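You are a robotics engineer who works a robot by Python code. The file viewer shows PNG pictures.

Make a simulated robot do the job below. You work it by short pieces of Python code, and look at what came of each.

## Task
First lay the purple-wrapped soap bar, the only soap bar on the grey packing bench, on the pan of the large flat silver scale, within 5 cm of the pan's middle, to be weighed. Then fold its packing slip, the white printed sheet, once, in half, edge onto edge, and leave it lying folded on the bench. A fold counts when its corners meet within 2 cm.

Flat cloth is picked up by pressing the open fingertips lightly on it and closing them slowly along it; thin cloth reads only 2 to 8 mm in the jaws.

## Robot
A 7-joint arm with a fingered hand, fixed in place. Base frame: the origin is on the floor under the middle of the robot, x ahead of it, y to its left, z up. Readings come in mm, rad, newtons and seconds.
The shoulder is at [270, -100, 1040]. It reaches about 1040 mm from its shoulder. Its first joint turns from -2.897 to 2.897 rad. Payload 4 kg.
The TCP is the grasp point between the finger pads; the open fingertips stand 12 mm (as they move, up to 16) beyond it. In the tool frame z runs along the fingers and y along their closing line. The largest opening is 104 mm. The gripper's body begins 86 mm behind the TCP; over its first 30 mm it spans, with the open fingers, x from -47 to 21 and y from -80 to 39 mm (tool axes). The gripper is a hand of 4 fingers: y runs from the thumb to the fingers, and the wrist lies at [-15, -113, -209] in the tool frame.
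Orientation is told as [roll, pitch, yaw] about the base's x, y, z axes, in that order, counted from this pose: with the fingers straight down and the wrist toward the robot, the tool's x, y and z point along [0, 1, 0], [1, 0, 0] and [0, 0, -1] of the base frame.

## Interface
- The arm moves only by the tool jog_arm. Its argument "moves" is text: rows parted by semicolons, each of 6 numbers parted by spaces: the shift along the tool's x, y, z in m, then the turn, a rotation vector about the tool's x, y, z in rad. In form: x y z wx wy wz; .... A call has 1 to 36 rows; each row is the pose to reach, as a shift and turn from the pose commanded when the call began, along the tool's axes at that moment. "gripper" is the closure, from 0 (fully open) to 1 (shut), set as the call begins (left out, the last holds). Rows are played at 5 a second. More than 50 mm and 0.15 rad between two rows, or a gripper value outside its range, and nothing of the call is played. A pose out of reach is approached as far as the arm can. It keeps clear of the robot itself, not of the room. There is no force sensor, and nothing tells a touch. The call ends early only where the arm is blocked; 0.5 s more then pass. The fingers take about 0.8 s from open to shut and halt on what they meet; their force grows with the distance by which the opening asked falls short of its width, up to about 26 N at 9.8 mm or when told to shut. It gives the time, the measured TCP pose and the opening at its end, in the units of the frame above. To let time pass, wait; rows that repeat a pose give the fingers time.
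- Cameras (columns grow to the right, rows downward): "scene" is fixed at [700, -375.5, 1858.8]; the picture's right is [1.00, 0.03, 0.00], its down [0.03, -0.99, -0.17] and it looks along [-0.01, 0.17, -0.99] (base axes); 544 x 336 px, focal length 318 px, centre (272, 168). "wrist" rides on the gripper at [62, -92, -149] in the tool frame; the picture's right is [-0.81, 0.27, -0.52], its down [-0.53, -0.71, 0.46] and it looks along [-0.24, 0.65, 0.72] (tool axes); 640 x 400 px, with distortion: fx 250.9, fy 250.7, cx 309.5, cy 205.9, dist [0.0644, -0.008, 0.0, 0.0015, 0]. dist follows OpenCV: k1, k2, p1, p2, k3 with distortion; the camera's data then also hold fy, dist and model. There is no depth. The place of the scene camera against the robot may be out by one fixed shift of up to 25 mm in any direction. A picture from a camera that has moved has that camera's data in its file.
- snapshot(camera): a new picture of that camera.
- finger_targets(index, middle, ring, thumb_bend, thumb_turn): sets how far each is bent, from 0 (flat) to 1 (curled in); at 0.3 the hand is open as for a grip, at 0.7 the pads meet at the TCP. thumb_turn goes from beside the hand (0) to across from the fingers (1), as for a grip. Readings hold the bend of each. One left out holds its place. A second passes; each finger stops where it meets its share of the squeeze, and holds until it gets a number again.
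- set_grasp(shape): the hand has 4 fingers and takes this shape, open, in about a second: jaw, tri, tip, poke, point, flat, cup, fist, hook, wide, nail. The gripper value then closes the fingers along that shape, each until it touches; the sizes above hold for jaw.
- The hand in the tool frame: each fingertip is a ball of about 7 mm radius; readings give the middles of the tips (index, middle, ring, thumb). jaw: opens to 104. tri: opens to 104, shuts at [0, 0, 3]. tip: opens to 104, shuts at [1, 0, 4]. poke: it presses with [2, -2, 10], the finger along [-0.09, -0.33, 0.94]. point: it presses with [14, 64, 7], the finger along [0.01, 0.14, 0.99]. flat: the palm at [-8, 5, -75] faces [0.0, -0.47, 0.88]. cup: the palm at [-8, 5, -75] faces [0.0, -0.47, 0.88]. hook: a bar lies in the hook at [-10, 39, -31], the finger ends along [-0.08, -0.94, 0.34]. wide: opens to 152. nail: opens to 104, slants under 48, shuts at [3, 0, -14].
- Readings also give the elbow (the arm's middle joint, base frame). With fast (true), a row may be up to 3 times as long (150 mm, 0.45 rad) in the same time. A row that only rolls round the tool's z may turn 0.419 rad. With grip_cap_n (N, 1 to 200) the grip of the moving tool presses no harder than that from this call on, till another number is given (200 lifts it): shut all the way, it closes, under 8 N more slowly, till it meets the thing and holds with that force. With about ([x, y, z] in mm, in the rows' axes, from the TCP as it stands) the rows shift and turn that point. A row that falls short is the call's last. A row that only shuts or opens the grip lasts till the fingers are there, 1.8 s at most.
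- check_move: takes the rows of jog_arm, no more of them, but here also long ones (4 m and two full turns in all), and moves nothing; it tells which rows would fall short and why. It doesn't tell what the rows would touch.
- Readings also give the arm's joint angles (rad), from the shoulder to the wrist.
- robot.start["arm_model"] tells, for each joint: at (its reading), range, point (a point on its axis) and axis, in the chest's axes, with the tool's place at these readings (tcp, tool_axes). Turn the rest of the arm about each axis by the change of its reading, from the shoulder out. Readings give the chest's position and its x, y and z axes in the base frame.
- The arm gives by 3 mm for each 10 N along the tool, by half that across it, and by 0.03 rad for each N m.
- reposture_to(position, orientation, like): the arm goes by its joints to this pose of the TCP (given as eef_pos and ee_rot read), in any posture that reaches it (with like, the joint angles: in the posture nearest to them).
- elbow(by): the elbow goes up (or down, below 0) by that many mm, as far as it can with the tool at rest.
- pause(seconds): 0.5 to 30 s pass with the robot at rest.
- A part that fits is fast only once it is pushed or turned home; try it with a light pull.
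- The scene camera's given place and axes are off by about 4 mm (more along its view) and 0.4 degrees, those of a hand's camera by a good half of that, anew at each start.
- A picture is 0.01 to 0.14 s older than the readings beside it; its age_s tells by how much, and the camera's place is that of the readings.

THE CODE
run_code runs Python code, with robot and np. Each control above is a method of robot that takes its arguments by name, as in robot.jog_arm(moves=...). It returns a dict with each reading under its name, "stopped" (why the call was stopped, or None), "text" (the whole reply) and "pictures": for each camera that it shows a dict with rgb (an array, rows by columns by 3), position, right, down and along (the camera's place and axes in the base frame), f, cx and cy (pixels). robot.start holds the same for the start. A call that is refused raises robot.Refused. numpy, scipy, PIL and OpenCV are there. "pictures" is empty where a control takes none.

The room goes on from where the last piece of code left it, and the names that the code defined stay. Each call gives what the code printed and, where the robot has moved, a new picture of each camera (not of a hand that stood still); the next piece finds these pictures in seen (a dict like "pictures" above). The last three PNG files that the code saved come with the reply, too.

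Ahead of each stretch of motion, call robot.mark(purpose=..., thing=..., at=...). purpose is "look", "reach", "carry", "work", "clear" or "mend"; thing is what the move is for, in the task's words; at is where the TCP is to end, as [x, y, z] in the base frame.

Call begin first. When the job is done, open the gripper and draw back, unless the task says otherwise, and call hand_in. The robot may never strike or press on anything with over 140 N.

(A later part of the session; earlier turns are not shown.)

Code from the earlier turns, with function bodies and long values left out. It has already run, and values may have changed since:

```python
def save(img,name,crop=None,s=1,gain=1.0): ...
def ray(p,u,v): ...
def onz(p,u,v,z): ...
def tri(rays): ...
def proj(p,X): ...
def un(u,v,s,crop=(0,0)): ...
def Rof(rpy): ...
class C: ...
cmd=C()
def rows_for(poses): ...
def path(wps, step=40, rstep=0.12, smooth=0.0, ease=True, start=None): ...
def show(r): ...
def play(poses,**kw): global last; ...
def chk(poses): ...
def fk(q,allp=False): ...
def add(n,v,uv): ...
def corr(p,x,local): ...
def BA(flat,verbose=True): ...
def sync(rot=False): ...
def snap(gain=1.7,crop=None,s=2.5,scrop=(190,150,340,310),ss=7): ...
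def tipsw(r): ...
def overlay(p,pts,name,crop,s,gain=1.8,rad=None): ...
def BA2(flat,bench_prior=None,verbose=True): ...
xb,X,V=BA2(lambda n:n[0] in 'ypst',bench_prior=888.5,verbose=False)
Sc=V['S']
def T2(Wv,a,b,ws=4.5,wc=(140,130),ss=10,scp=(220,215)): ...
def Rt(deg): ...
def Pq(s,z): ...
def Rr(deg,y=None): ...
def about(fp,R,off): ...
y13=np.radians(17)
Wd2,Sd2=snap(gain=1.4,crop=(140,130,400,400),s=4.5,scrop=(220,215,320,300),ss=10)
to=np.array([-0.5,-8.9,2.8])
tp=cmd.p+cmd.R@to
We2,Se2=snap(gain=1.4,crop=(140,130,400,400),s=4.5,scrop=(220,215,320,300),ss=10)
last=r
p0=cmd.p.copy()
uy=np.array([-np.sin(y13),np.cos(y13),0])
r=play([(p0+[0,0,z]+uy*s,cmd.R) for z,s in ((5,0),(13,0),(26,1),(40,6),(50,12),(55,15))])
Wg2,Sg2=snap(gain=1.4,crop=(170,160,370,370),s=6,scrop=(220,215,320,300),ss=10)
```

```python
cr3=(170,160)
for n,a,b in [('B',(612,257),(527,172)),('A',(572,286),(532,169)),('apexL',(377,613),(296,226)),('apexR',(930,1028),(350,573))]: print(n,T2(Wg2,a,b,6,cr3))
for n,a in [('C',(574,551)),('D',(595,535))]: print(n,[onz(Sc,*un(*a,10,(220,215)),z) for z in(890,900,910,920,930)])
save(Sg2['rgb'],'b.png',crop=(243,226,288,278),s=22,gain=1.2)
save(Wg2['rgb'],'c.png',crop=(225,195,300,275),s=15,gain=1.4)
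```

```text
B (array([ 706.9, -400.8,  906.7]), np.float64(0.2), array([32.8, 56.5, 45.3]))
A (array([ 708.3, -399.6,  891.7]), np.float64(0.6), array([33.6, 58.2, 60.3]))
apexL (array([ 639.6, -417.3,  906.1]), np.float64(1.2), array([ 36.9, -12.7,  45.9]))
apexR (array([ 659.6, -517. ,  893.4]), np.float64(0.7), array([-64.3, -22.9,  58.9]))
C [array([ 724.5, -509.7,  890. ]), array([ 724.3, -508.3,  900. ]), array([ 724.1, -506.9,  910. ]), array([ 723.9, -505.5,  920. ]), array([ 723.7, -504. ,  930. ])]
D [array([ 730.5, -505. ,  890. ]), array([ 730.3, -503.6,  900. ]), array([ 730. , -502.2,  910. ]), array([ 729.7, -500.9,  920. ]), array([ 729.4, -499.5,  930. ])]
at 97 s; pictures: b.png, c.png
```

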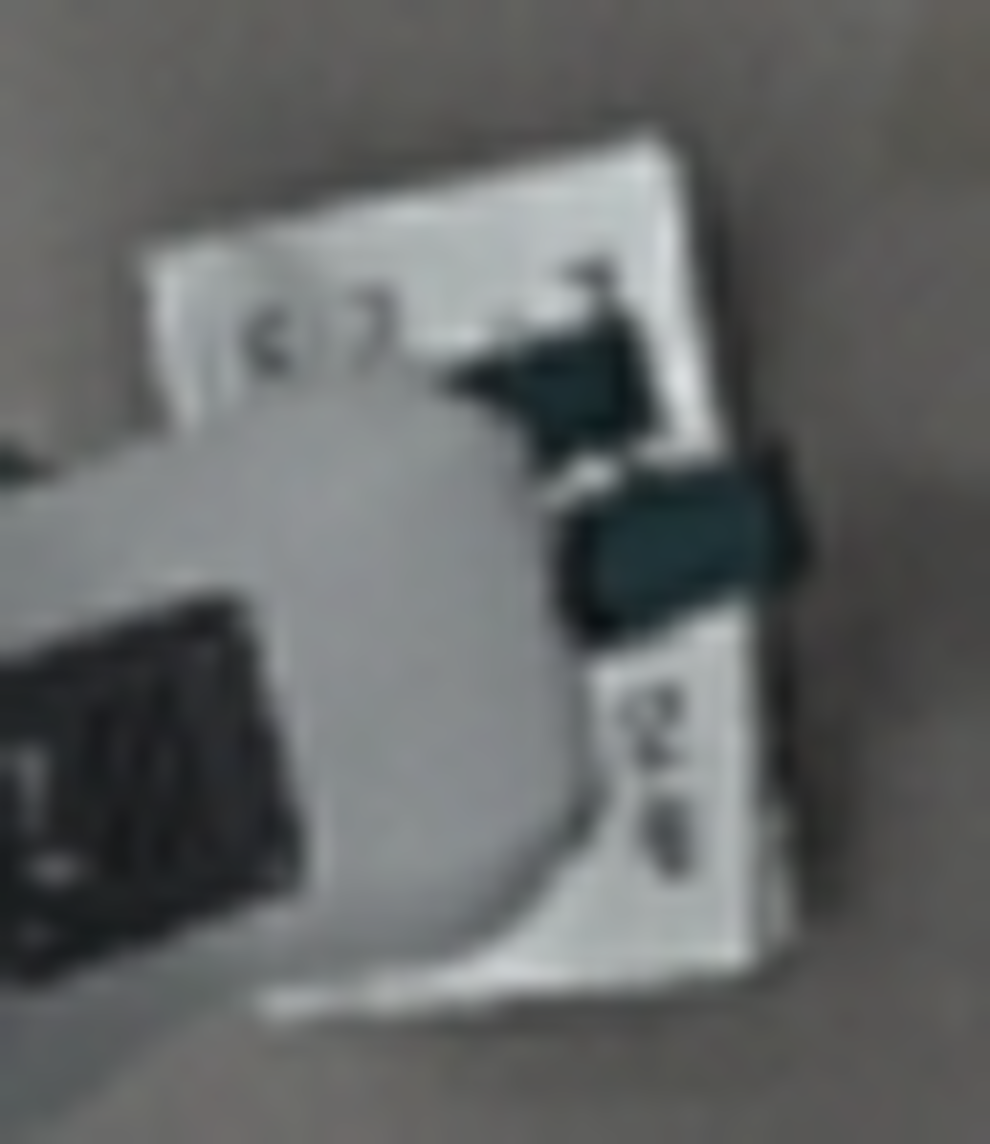

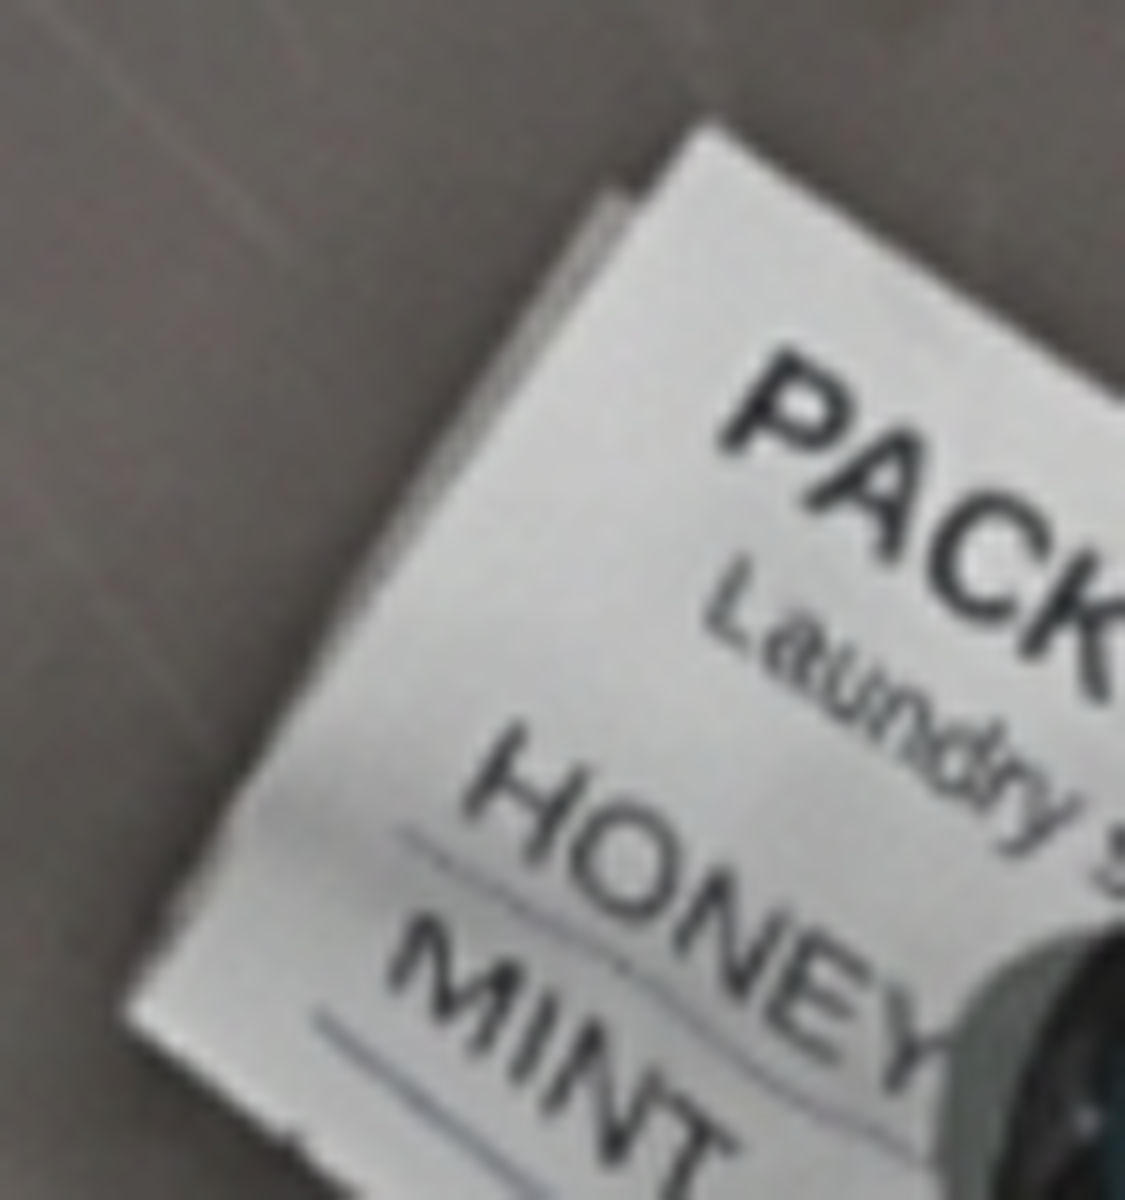

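```python
Rv=Rr(0,np.radians(45))
hv=np.array([705,-555,950.])
pp=path([(hv,Rv)],step=30)
Wsim=dict(Wg2);M=Rv@cmd.R.T
for k in('right','down','along'):Wsim[k]=M@Wg2[k]
Wsim['position']=hv+M@(Wg2['position']-cmd.p)
print(Wsim['position'],proj(Wsim,[[724,-506,920],[730,-505,892],[660,-517,893],[707,-401,906]]))
robot.mark(purpose='look',thing='packing slip',at=list(hv))
r=play(pp)
Wh2,Sh2=snap(gain=1.4,crop=(140,130,340,330),s=6,scrop=(235,220,295,290),ss=15)
```

```text
[ 597.  -576.2 1098.9] [[285.4 209.5]
 [277.4 220.1]
 [209.6 247. ]
 [229.1 126.6]]
t 98.9 pos [704.9, -555.9, 949.5] rot [-0.005, 0.004, 0.785] w 35.9 stop None | cmd [ 705. -555.  950.] err [-0.1 -0.9 -0.5]
   bend [0.44, 0.44, 0.95, 0.69, 1.0] tips [[6.4, 41.5, 3.7], [-11.2, 40.2, 4.9], [-25.6, -7.1, -54.9], [-0.1, -10.0, 2.6]] q [-1.641, -0.935, -2.199, 1.395, -0.079, 1.087, -1.564] elbow [328.7, -450.9, 1274.5]
at 99 s; pictures: scene, wrist, c.png, b.png
```

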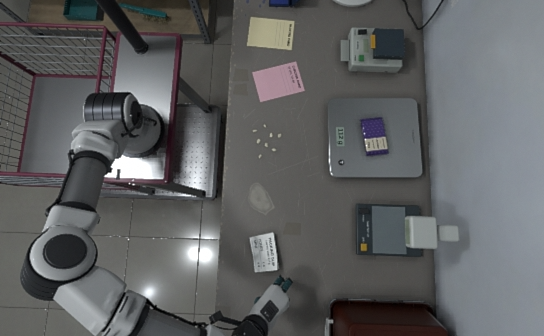

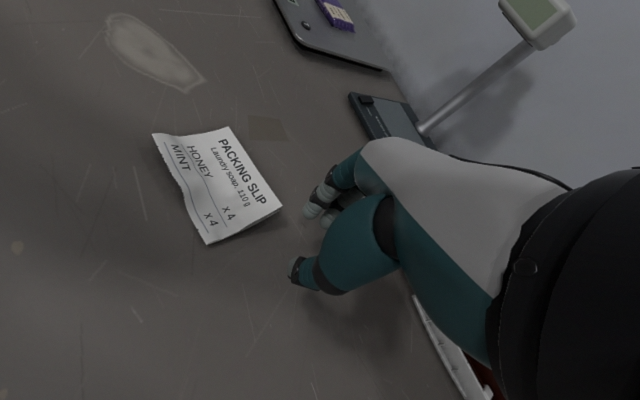

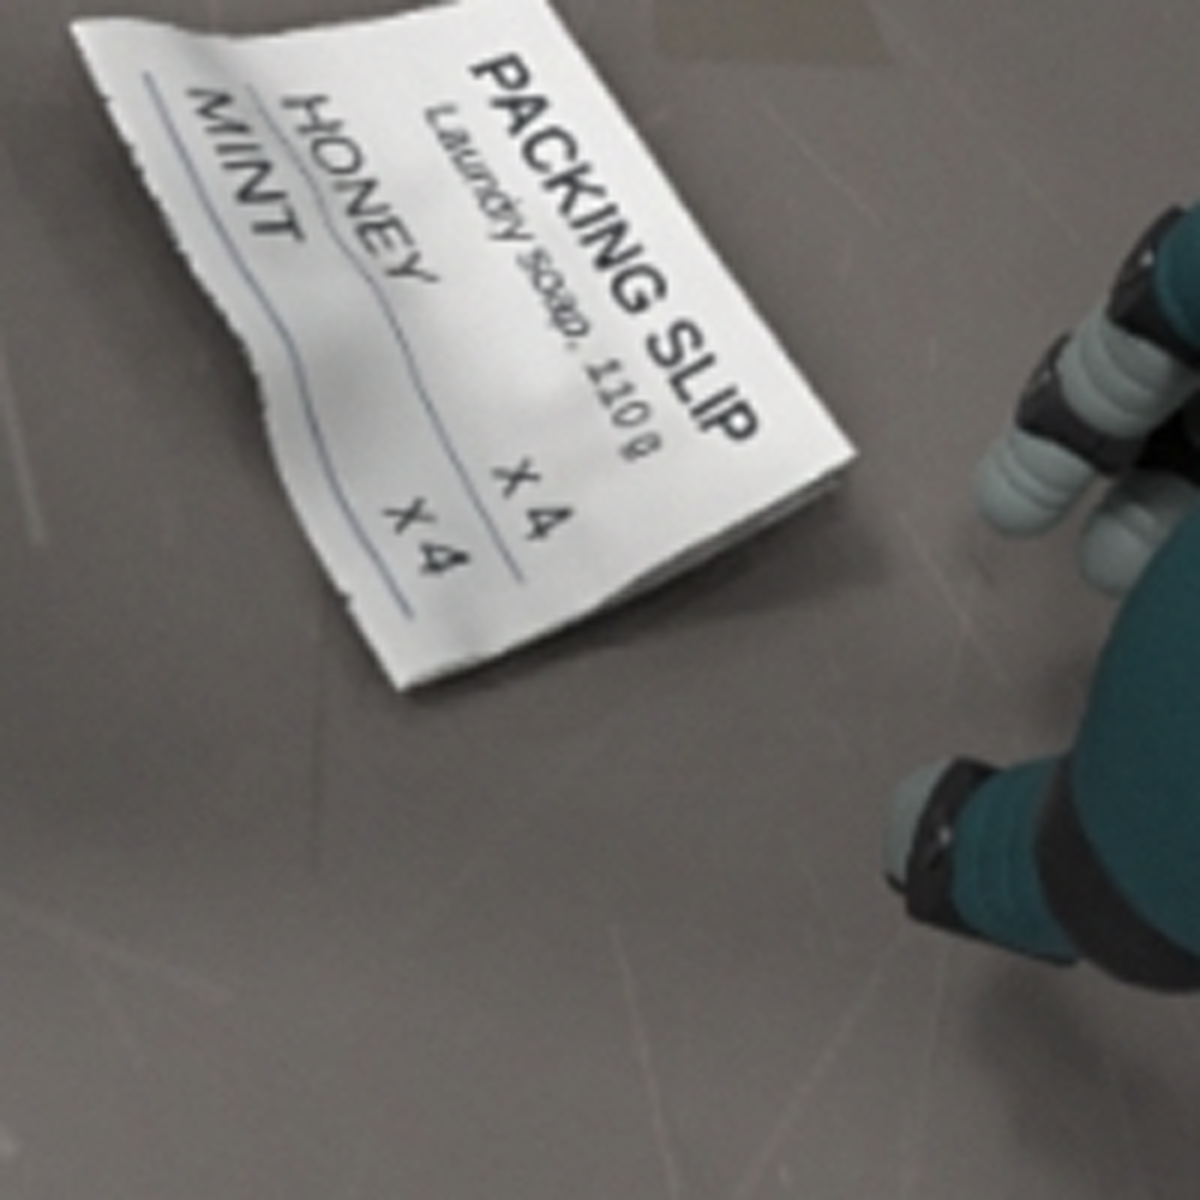

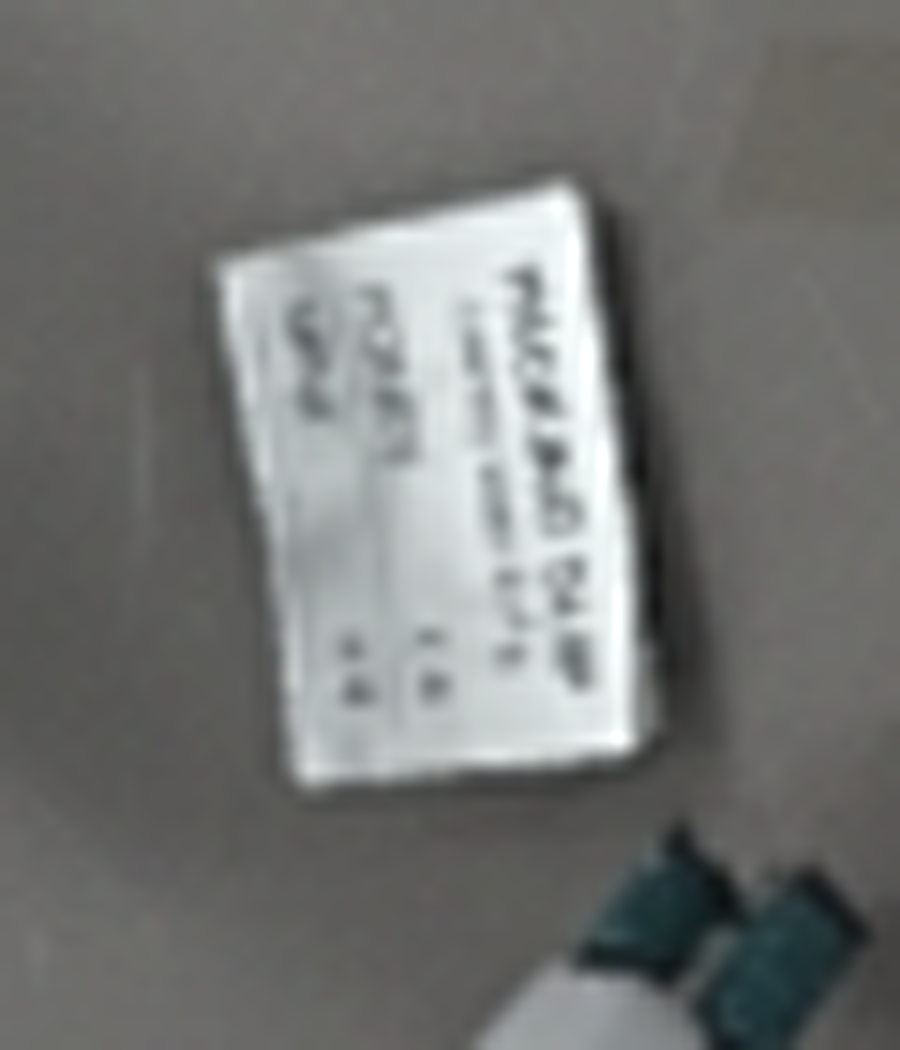

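```python
save(Wh2['rgb'],'c.png',crop=(225,190,295,250),s=18,gain=1.6)
save(Wh2['rgb'],'a.png',crop=(140,110,300,260),s=8,gain=1.3)
for n,a,b in [('C',(860,453),(636,750)),('D',(843,486),(662,725)),('apexR',(398,692),(298,787)),('apexL',(70,20),(216,265)),('B',(536,-22),(574,183))]: print(n,T2(Wh2,a,b,6,(140,130),15,(235,220)))
Whc=corr(Wh2,xb[6:12],True)
print('D ray',[onz(Whc,*un(843,486,6,(140,130)),z) for z in (889,895,900,905,910)])
```

```text
C (array([ 723.4, -504.4,  921.6]), np.float64(0.7), array([23.6, 49.6, 27.5]))
D (array([ 729. , -502.4,  905.2]), np.float64(0.0), array([21.1, 55. , 44. ]))
apexR (array([ 658.6, -517.4,  896.2]), np.float64(0.5), array([60.3, -5.3, 53. ]))
apexL (array([ 639.3, -418.7,  907.3]), np.float64(0.1), array([143.7,  50.7,  41.3]))
B (array([ 709. , -400.9,  903.4]), np.float64(0.6), array([106.9, 112.6,  45.2]))
D ray [array([ 739.8, -496.2,  889. ]), array([ 735.8, -498.5,  895. ]), array([ 732.4, -500.4,  900. ]), array([ 729.1, -502.3,  905. ]), array([ 725.7, -504.2,  910. ])]
at 99 s; pictures: c.png, a.png
```

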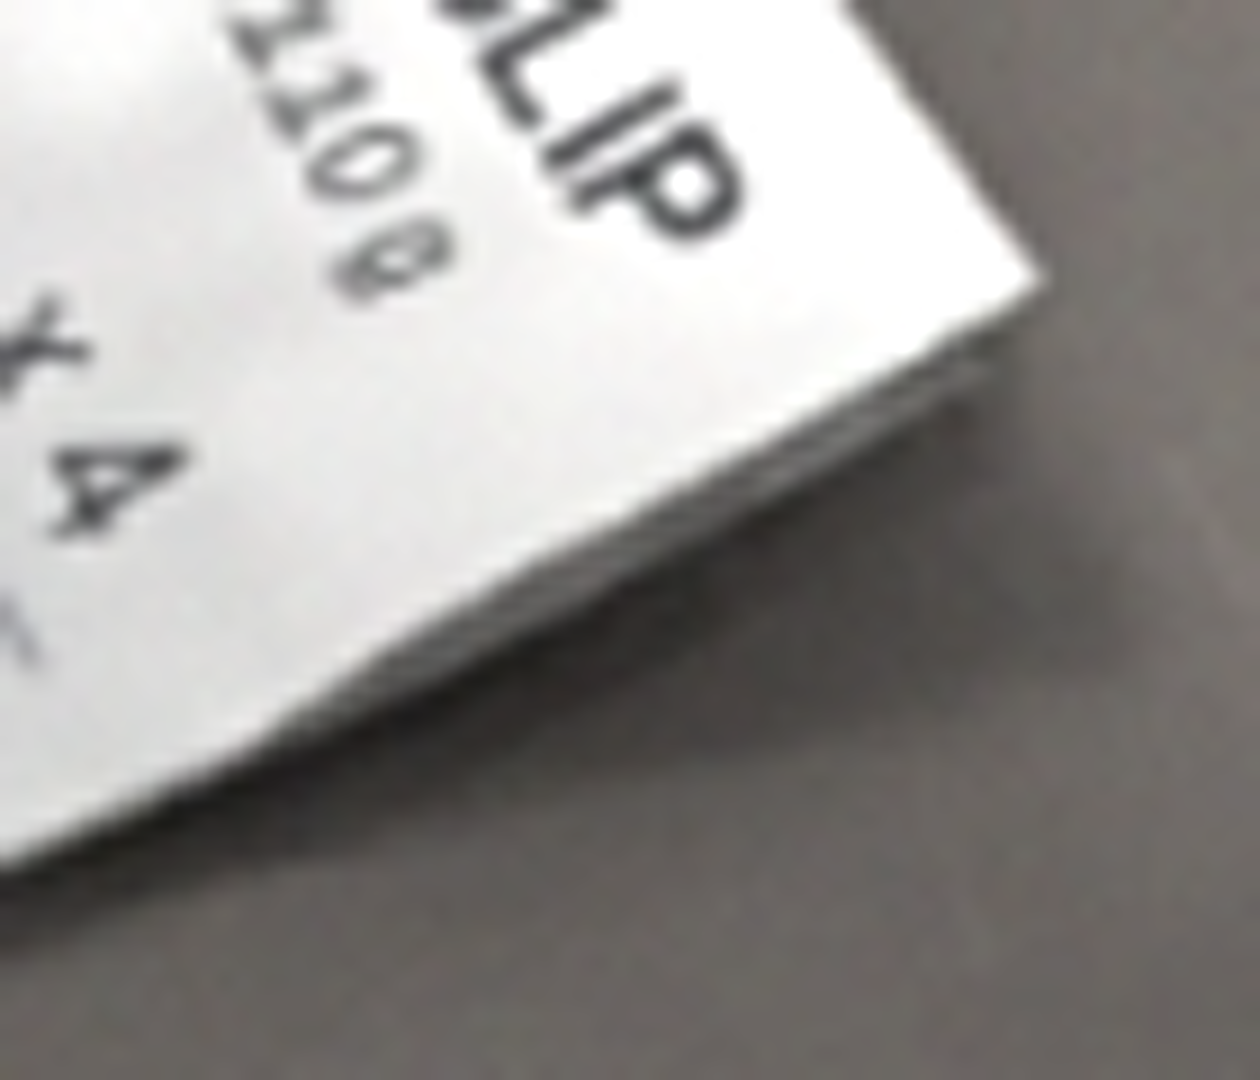

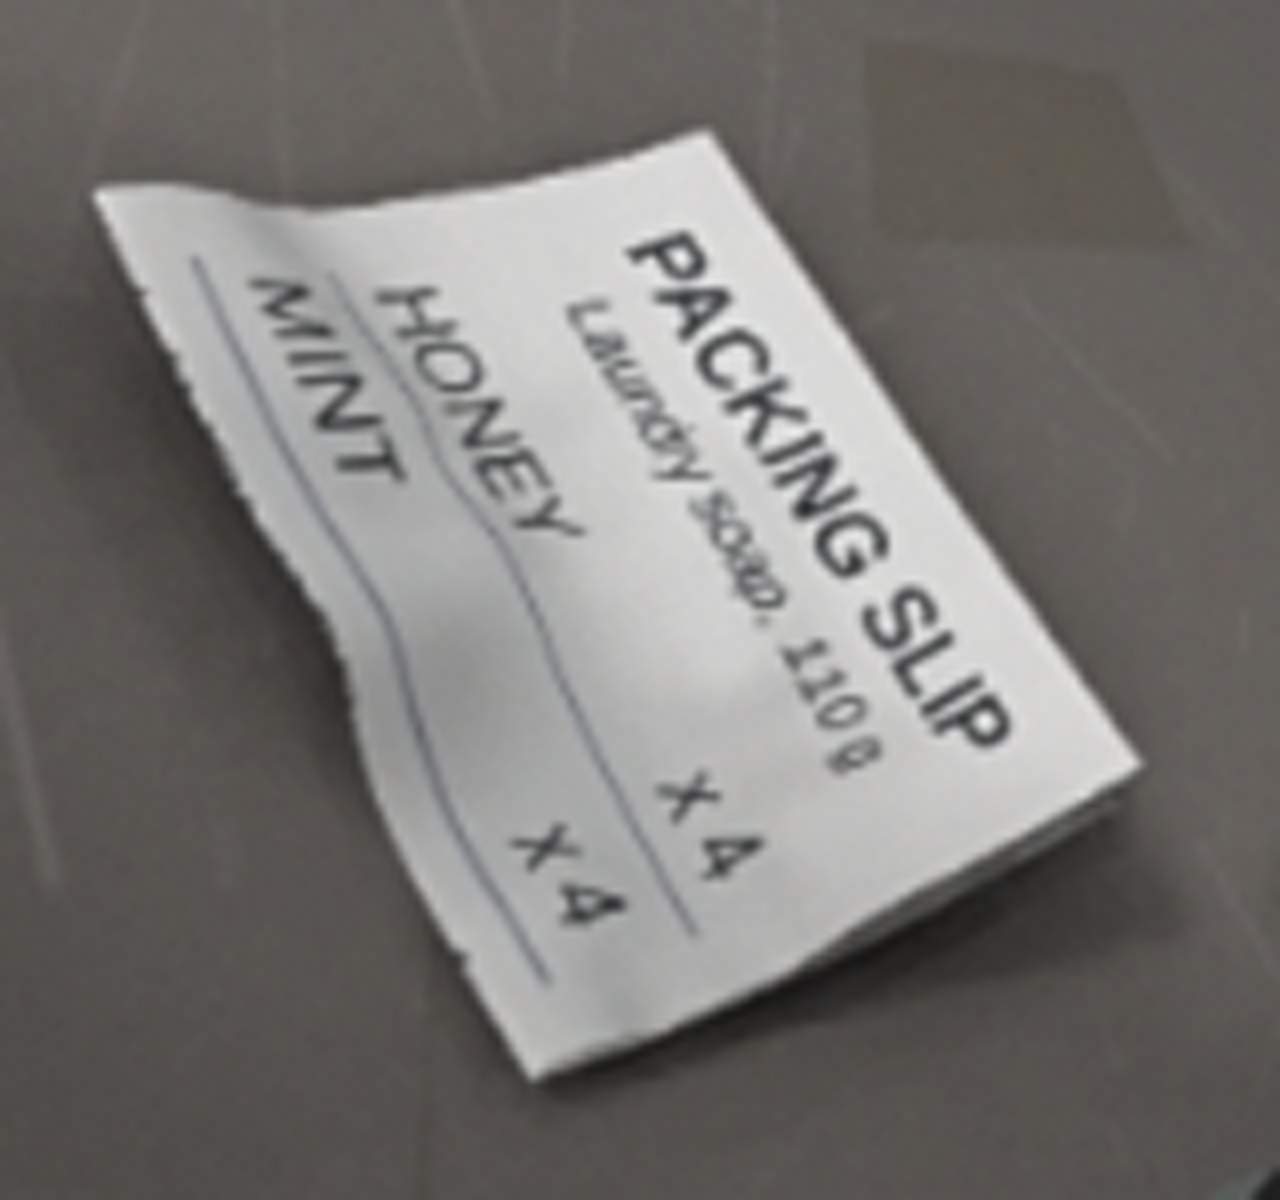

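```python
to=np.array([-0.3,-9.5,2.7])
def strip_press(pin,yaw,via,depth=894.3):
    pin=np.array([pin[0],pin[1],depth])
    Ra=Rr(-22,yaw)
    pp=path(via+[(about(pin+[0,0,32],Ra,to),Ra),(about(pin+[0,0,16],Ra,to),Ra)],step=24,rstep=0.13,smooth=0.8)
    pp+=[(about(pin+[0,0,z],Ra,to),Ra) for z in (8,3.5)]
    pp+=[(about(pin+[0,0,z],Rr(d,yaw),to),Rr(d,yaw)) for d,z in ((-20,1.5),(-15,1),(-10,0.7),(-5,0.3),(-1,0),(1,0))]
    return pp
y14=np.radians(12)
pp=strip_press([663.5,-499],y14,[])
chk(pp)
robot.mark(purpose='work',thing='packing slip',at=list(pp[-1][0]))
r=play(pp)
print(tipsw(last))
r=robot.pause(seconds=1.5)
Wi2,Si2=snap(gain=1.4,crop=(140,130,400,400),s=4.5,scrop=(220,215,320,300),ss=10)
```

```text
every row is in reach
fingertips at the last pose, as now bent (base frame): [[712.0, -483.0, 892.0], [715.0, -500.0, 892.0], [672.0, -523.0, 952.0], [663.0, -500.0, 894.0]]
t 102.3 pos [673.7, -497.5, 900.3] rot [-0.006, 0.012, 0.208] w 34.3 stop None | cmd [ 672.8 -496.7  896.8] err [ 0.9 -0.8  3.5]
   bend [0.44, 0.44, 0.95, 0.7, 1.0] tips [[6.4, 41.5, 3.7], [-11.2, 40.2, 4.9], [-25.6, -7.1, -54.9], [1.2, -7.7, 3.5]] q [-1.566, -0.714, -2.32, 1.909, 0.185, 0.428, -1.333] elbow [296.9, -397.6, 1345.7]
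[[ 712.9 -482.7  896.1]
 [ 715.3 -500.2  895. ]
 [ 672.6 -523.6  955.4]
 [ 665.9 -497.9  896.9]]
at 104 s; pictures: scene, wrist, c.png, b.png
```

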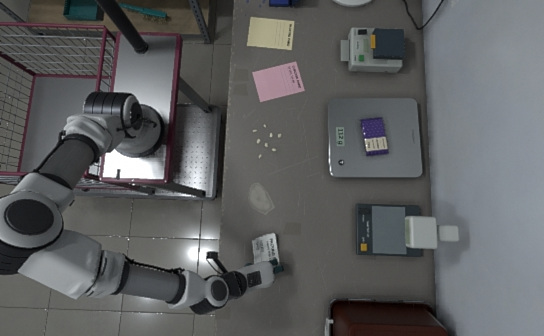

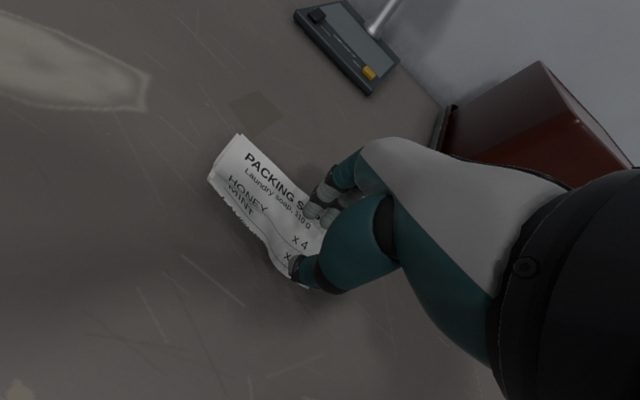

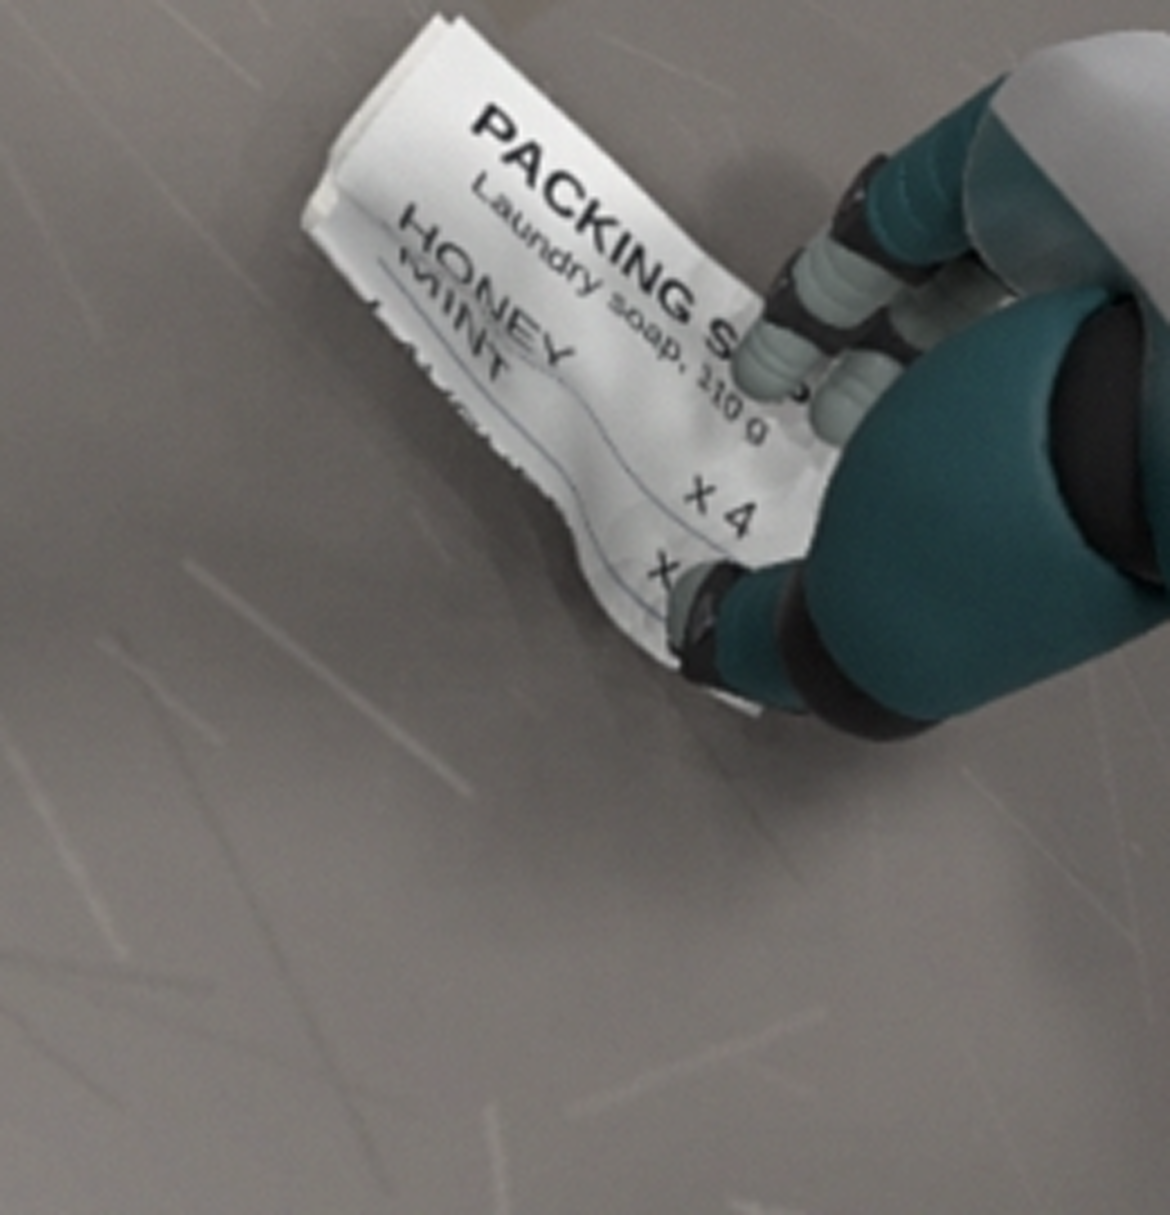

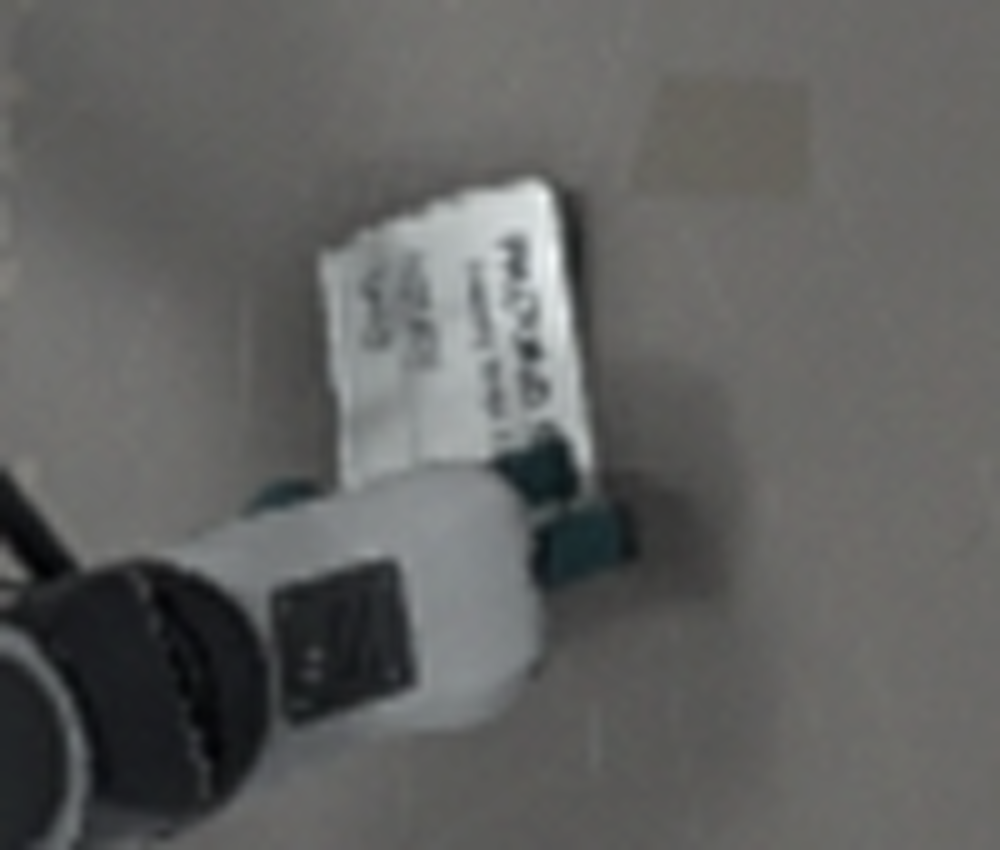

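```python
robot.mark(purpose='clear',thing='packing slip',at=[675,-490,952])
p0=cmd.p.copy()
R17=Rr(0,np.radians(17))
pp=[(p0+[0,0,5],cmd.R),(p0+[0,0,14],cmd.R),(p0+[0,0,28],cmd.R),(p0+[1,2,44],Rr(0.5,np.radians(14))),(np.array([675,-490,952.]),R17)]
play(pp)
W,S=snap(gain=1.4,crop=(140,130,400,400),s=4.5,scrop=(220,215,320,300),ss=10)
```

```text
t 105.2 pos [675.0, -490.6, 952.8] rot [-0.009, 0.001, 0.292] w 36.1 stop None | cmd [ 675. -490.  952.] err [ 0.  -0.6  0.8]
   bend [0.44, 0.44, 0.95, 0.69, 1.0] tips [[6.4, 41.5, 3.7], [-11.2, 40.2, 4.9], [-25.6, -7.1, -54.9], [-0.4, -10.7, 4.0]] q [-1.515, -0.653, -2.239, 1.869, 0.176, 0.569, -1.339] elbow [283.7, -379.5, 1361.8]
at 105 s; pictures: scene, wrist, c.png, b.png
```

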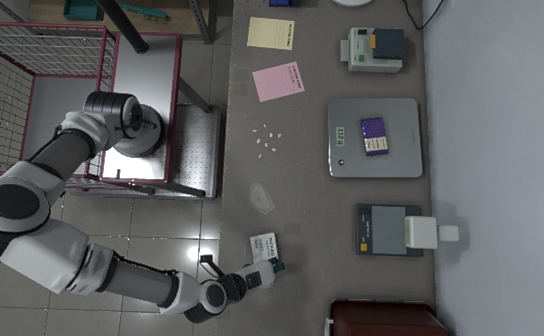

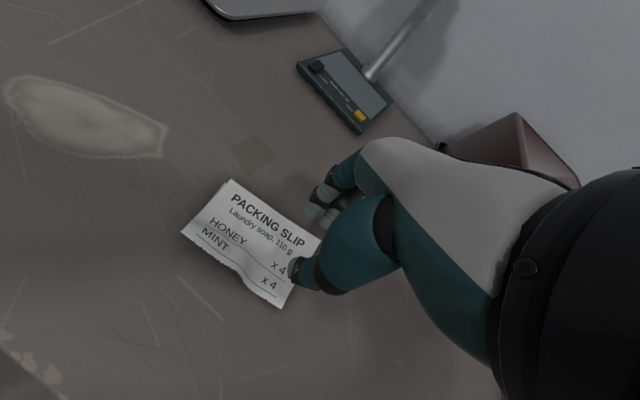

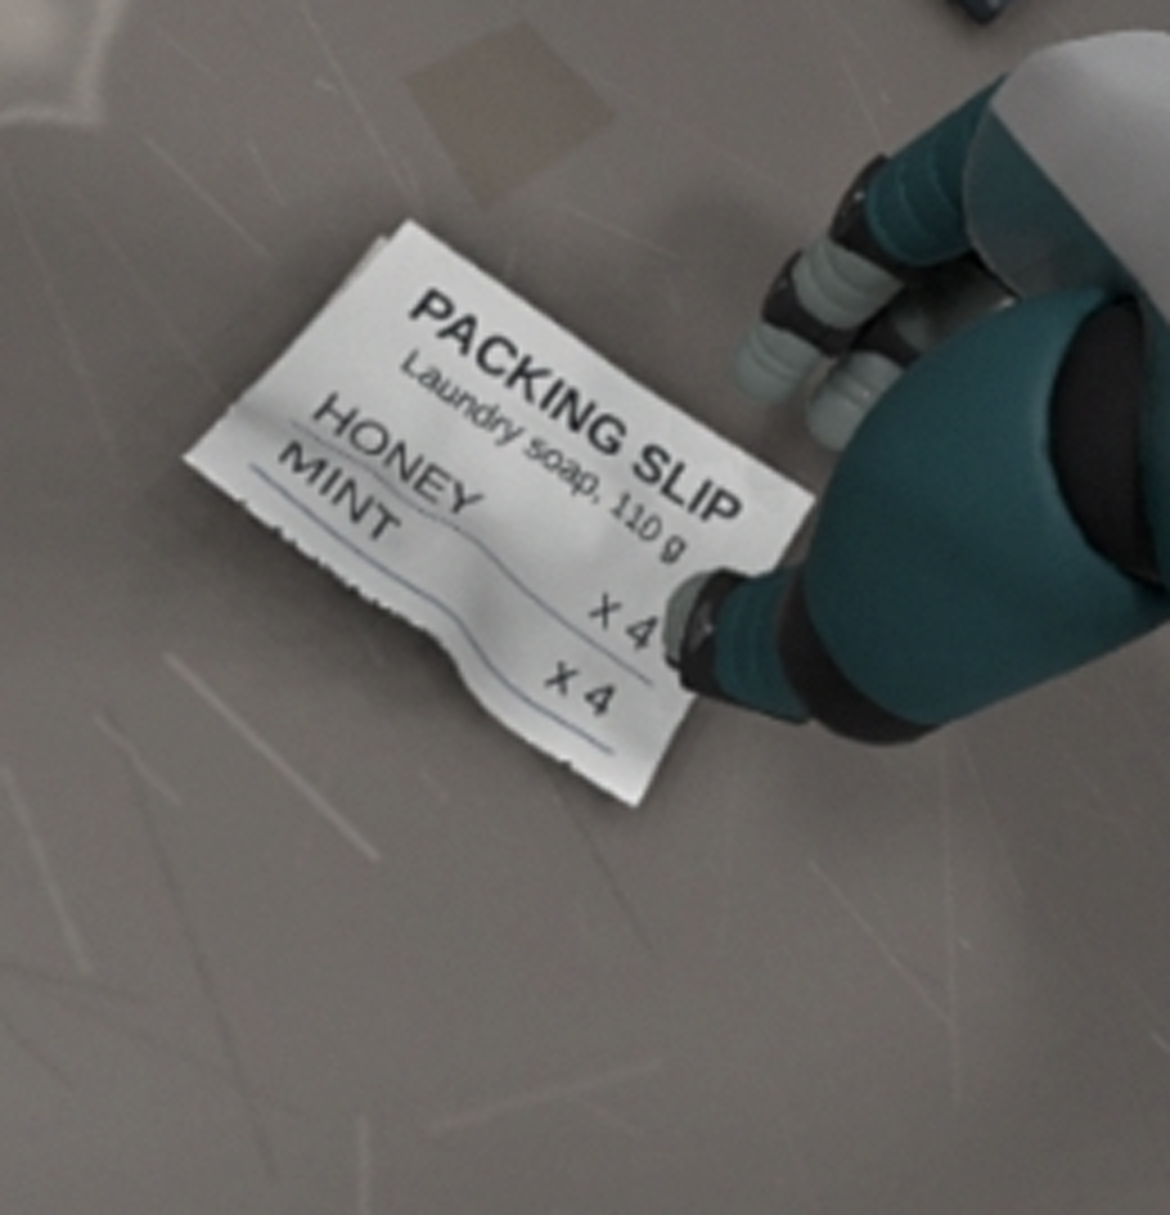

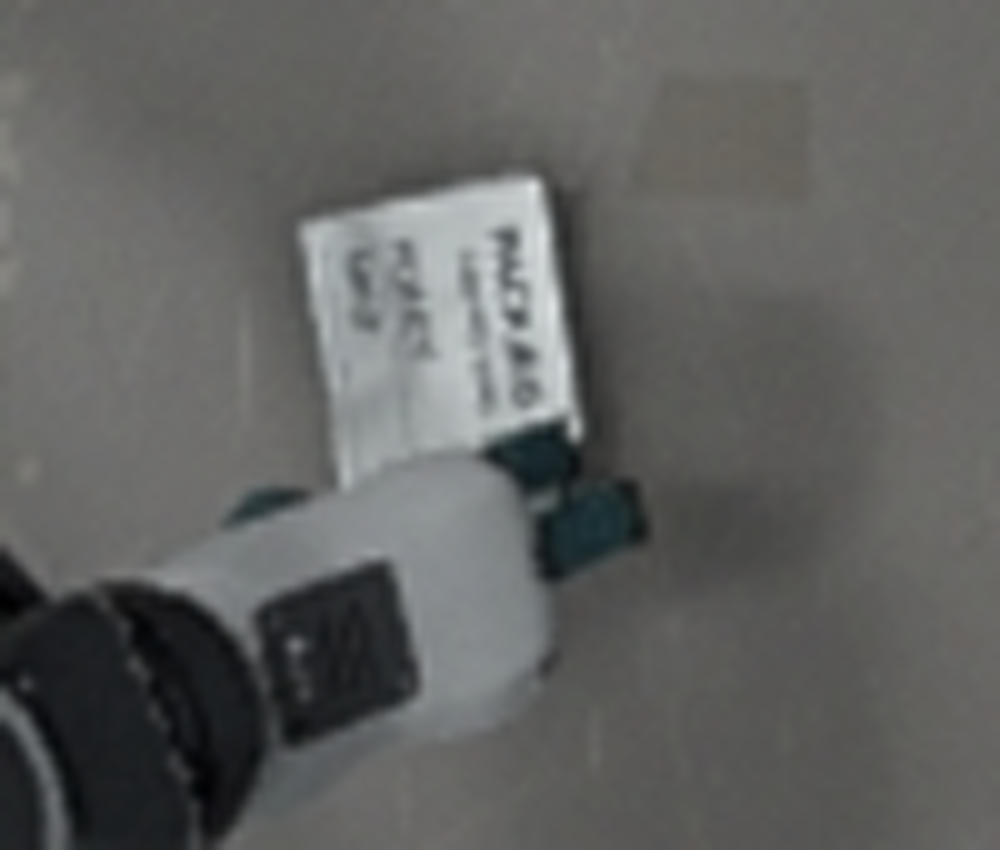

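```python
print('B',T2(W,(408,218),(541,176)))
print('apexL',T2(W,(183,459),(300,225)))
print('A?',T2(W,(381,237),(541,176)))
Wc=corr(W,xb[6:12],True)
for nm,px in (('A',(381,237)),('B',(408,218)),('apexR',(637,806)),('C',(815,497))):
    for z in (889,895,900,905,910,920):
        print(nm,z,np.round(onz(Wc,*un(*px,4.5,(140,130)),z),1))
save(W['rgb'],'d.png',crop=(195,160,255,220),s=16,gain=1.6)
```

```text
B (array([ 710.9, -401.4,  900.7]), np.float64(0.5), array([75.6, 60.1, 51.4]))
apexL (array([ 640.9, -417.6,  909.9]), np.float64(0.5), array([ 80.2, -11.6,  42.2]))
A? (array([ 710.3, -400.2,  890.6]), np.float64(2.1), array([76.9, 59.8, 61.5]))
A 889 [ 710.4 -397.9  889. ]
A 895 [ 706.4 -399.6  895. ]
A 900 [ 703.1 -401.1  900. ]
A 905 [ 699.8 -402.5  905. ]
A 910 [ 696.5 -403.9  910. ]
A 920 [ 689.9 -406.8  920. ]
B 889 [ 718.8 -397.6  889. ]
B 895 [ 714.6 -399.3  895. ]
B 900 [ 711.1 -400.7  900. ]
B 905 [ 707.6 -402.2  905. ]
B 910 [ 704.1 -403.6  910. ]
B 920 [ 697.1 -406.5  920. ]
apexR 889 [ 661.3 -517.2  889. ]
apexR 895 [ 658.7 -515.6  895. ]
apexR 900 [ 656.6 -514.2  900. ]
apexR 905 [ 654.4 -512.8  905. ]
apexR 910 [ 652.3 -511.4  910. ]
apexR 920 [ 648.  -508.6  920. ]
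C 889 [ 746.7 -509.4  889. ]
C 895 [ 741.7 -507.9  895. ]
C 900 [ 737.5 -506.7  900. ]
C 905 [ 733.3 -505.5  905. ]
C 910 [ 729.2 -504.3  910. ]
C 920 [ 720.8 -501.9  920. ]
at 105 s; pictures: d.png
```

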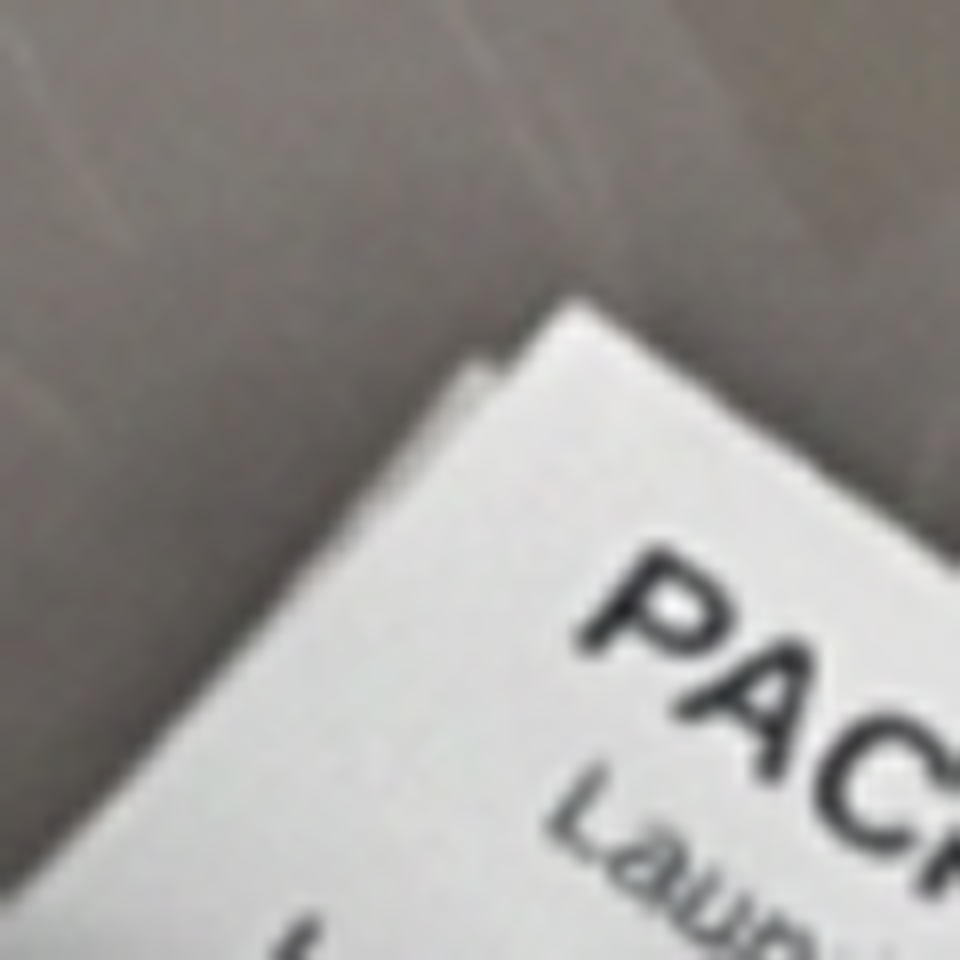

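```python
robot.mark(purpose='look',thing='packing slip',at=[705,-555,952])
pp=path([(np.array([705,-555,952.]),Rr(0,np.radians(45)))],step=30,rstep=0.13)
chk(pp)
play(pp)
W,S=snap(gain=1.4,crop=(140,130,400,400),s=4.5,scrop=(220,215,320,300),ss=10)
```

```text
every row is in reach
fingertips at the last pose, as now bent (base frame): [[730.0, -523.0, 948.0], [742.0, -535.0, 948.0], [718.0, -578.0, 1007.0], [698.0, -563.0, 949.0]]
t 106.9 pos [705.6, -556.8, 951.8] rot [-0.001, 0.001, 0.784] w 36.1 stop None | cmd [ 705. -555.  952.] err [ 0.6 -1.8 -0.2]
   bend [0.44, 0.44, 0.95, 0.69, 1.0] tips [[6.4, 41.5, 3.7], [-11.2, 40.2, 4.9], [-25.6, -7.1, -54.9], [-0.4, -10.7, 4.0]] q [-1.639, -0.932, -2.201, 1.395, -0.068, 1.091, -1.566] elbow [326.9, -452.9, 1271.7]
at 107 s; pictures: scene, wrist, c.png, b.png
```

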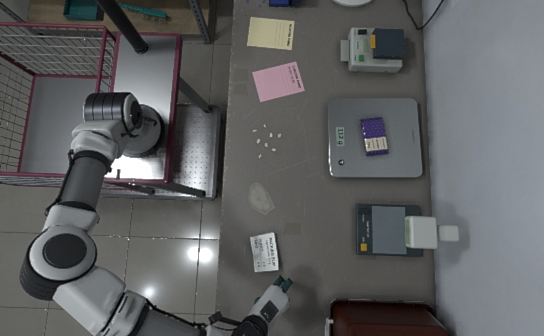

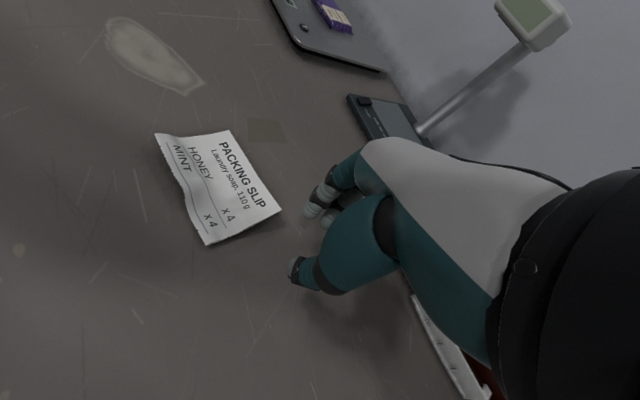

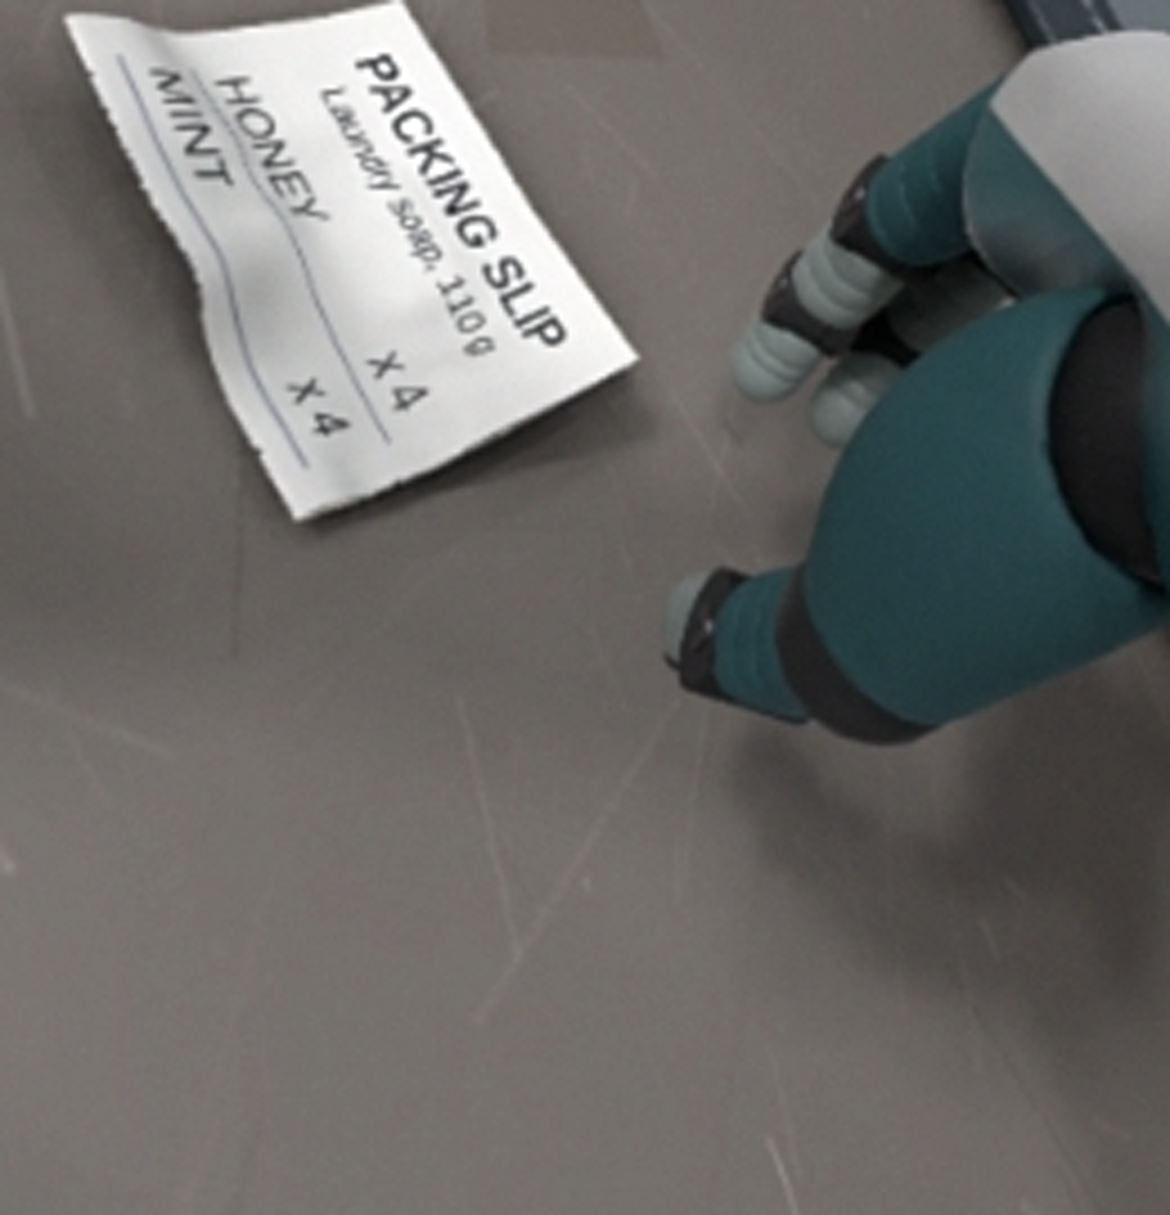

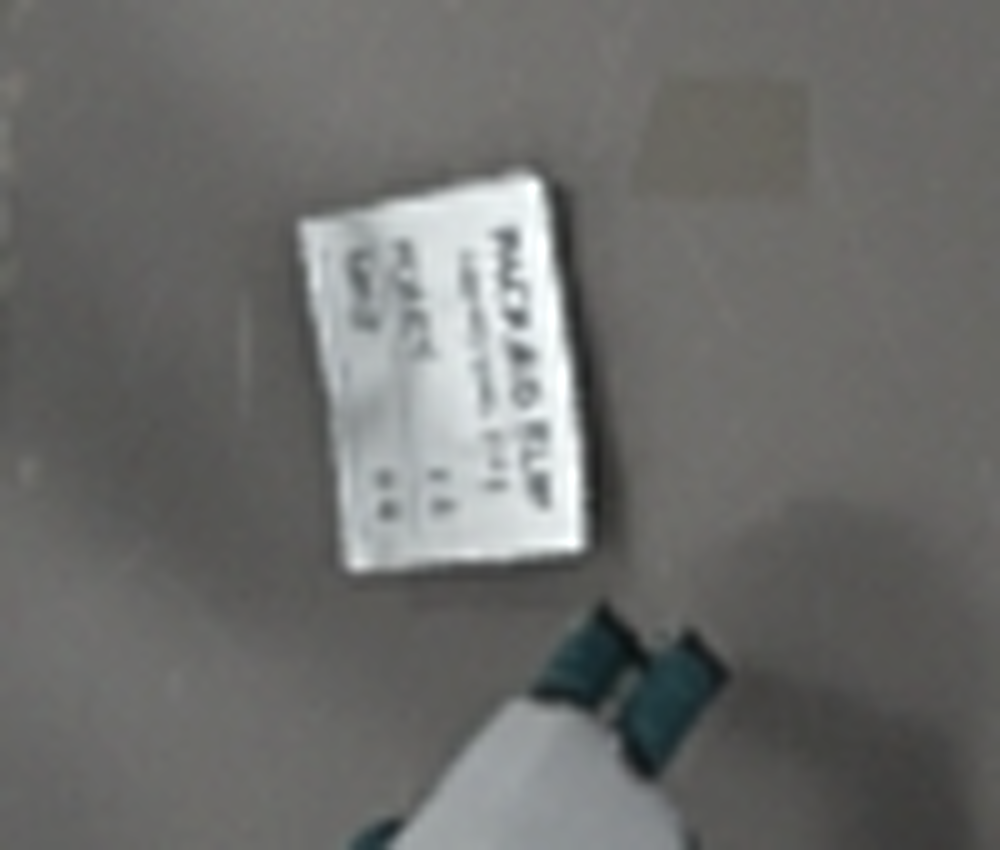

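```python
W107,S107=W,S
print('C',T2(W,(640,358),(588,551)))
print('apexR',T2(W,(297,520),(347,574)))
print('apexL',T2(W,(65,15),(299,220)))
print('B',T2(W,(400,-2),(540,173)))
save(W['rgb'],'d.png',crop=(195,185,300,260),s=11,gain=1.9)
save(W['rgb'],'e.png',crop=(140,110,300,260),s=7,gain=1.5)
Wc=corr(W,xb[6:12],True)
print(Wc['position'])
```

```text
C (array([ 727.5, -505.4,  915. ]), np.float64(0.8), array([21. , 51.8, 36.7]))
apexR (array([ 658.8, -517.3,  898.4]), np.float64(0.2), array([61.1, -5.2, 53.3]))
apexL (array([ 642. , -417.1,  908.1]), np.float64(1.4), array([143.9,  53.6,  43.5]))
B (array([ 711.4, -401.4,  900.8]), np.float64(0.8), array([106. , 113.9,  50.7]))
[ 600.2 -576.3 1099. ]
at 107 s; pictures: d.png, e.png
```

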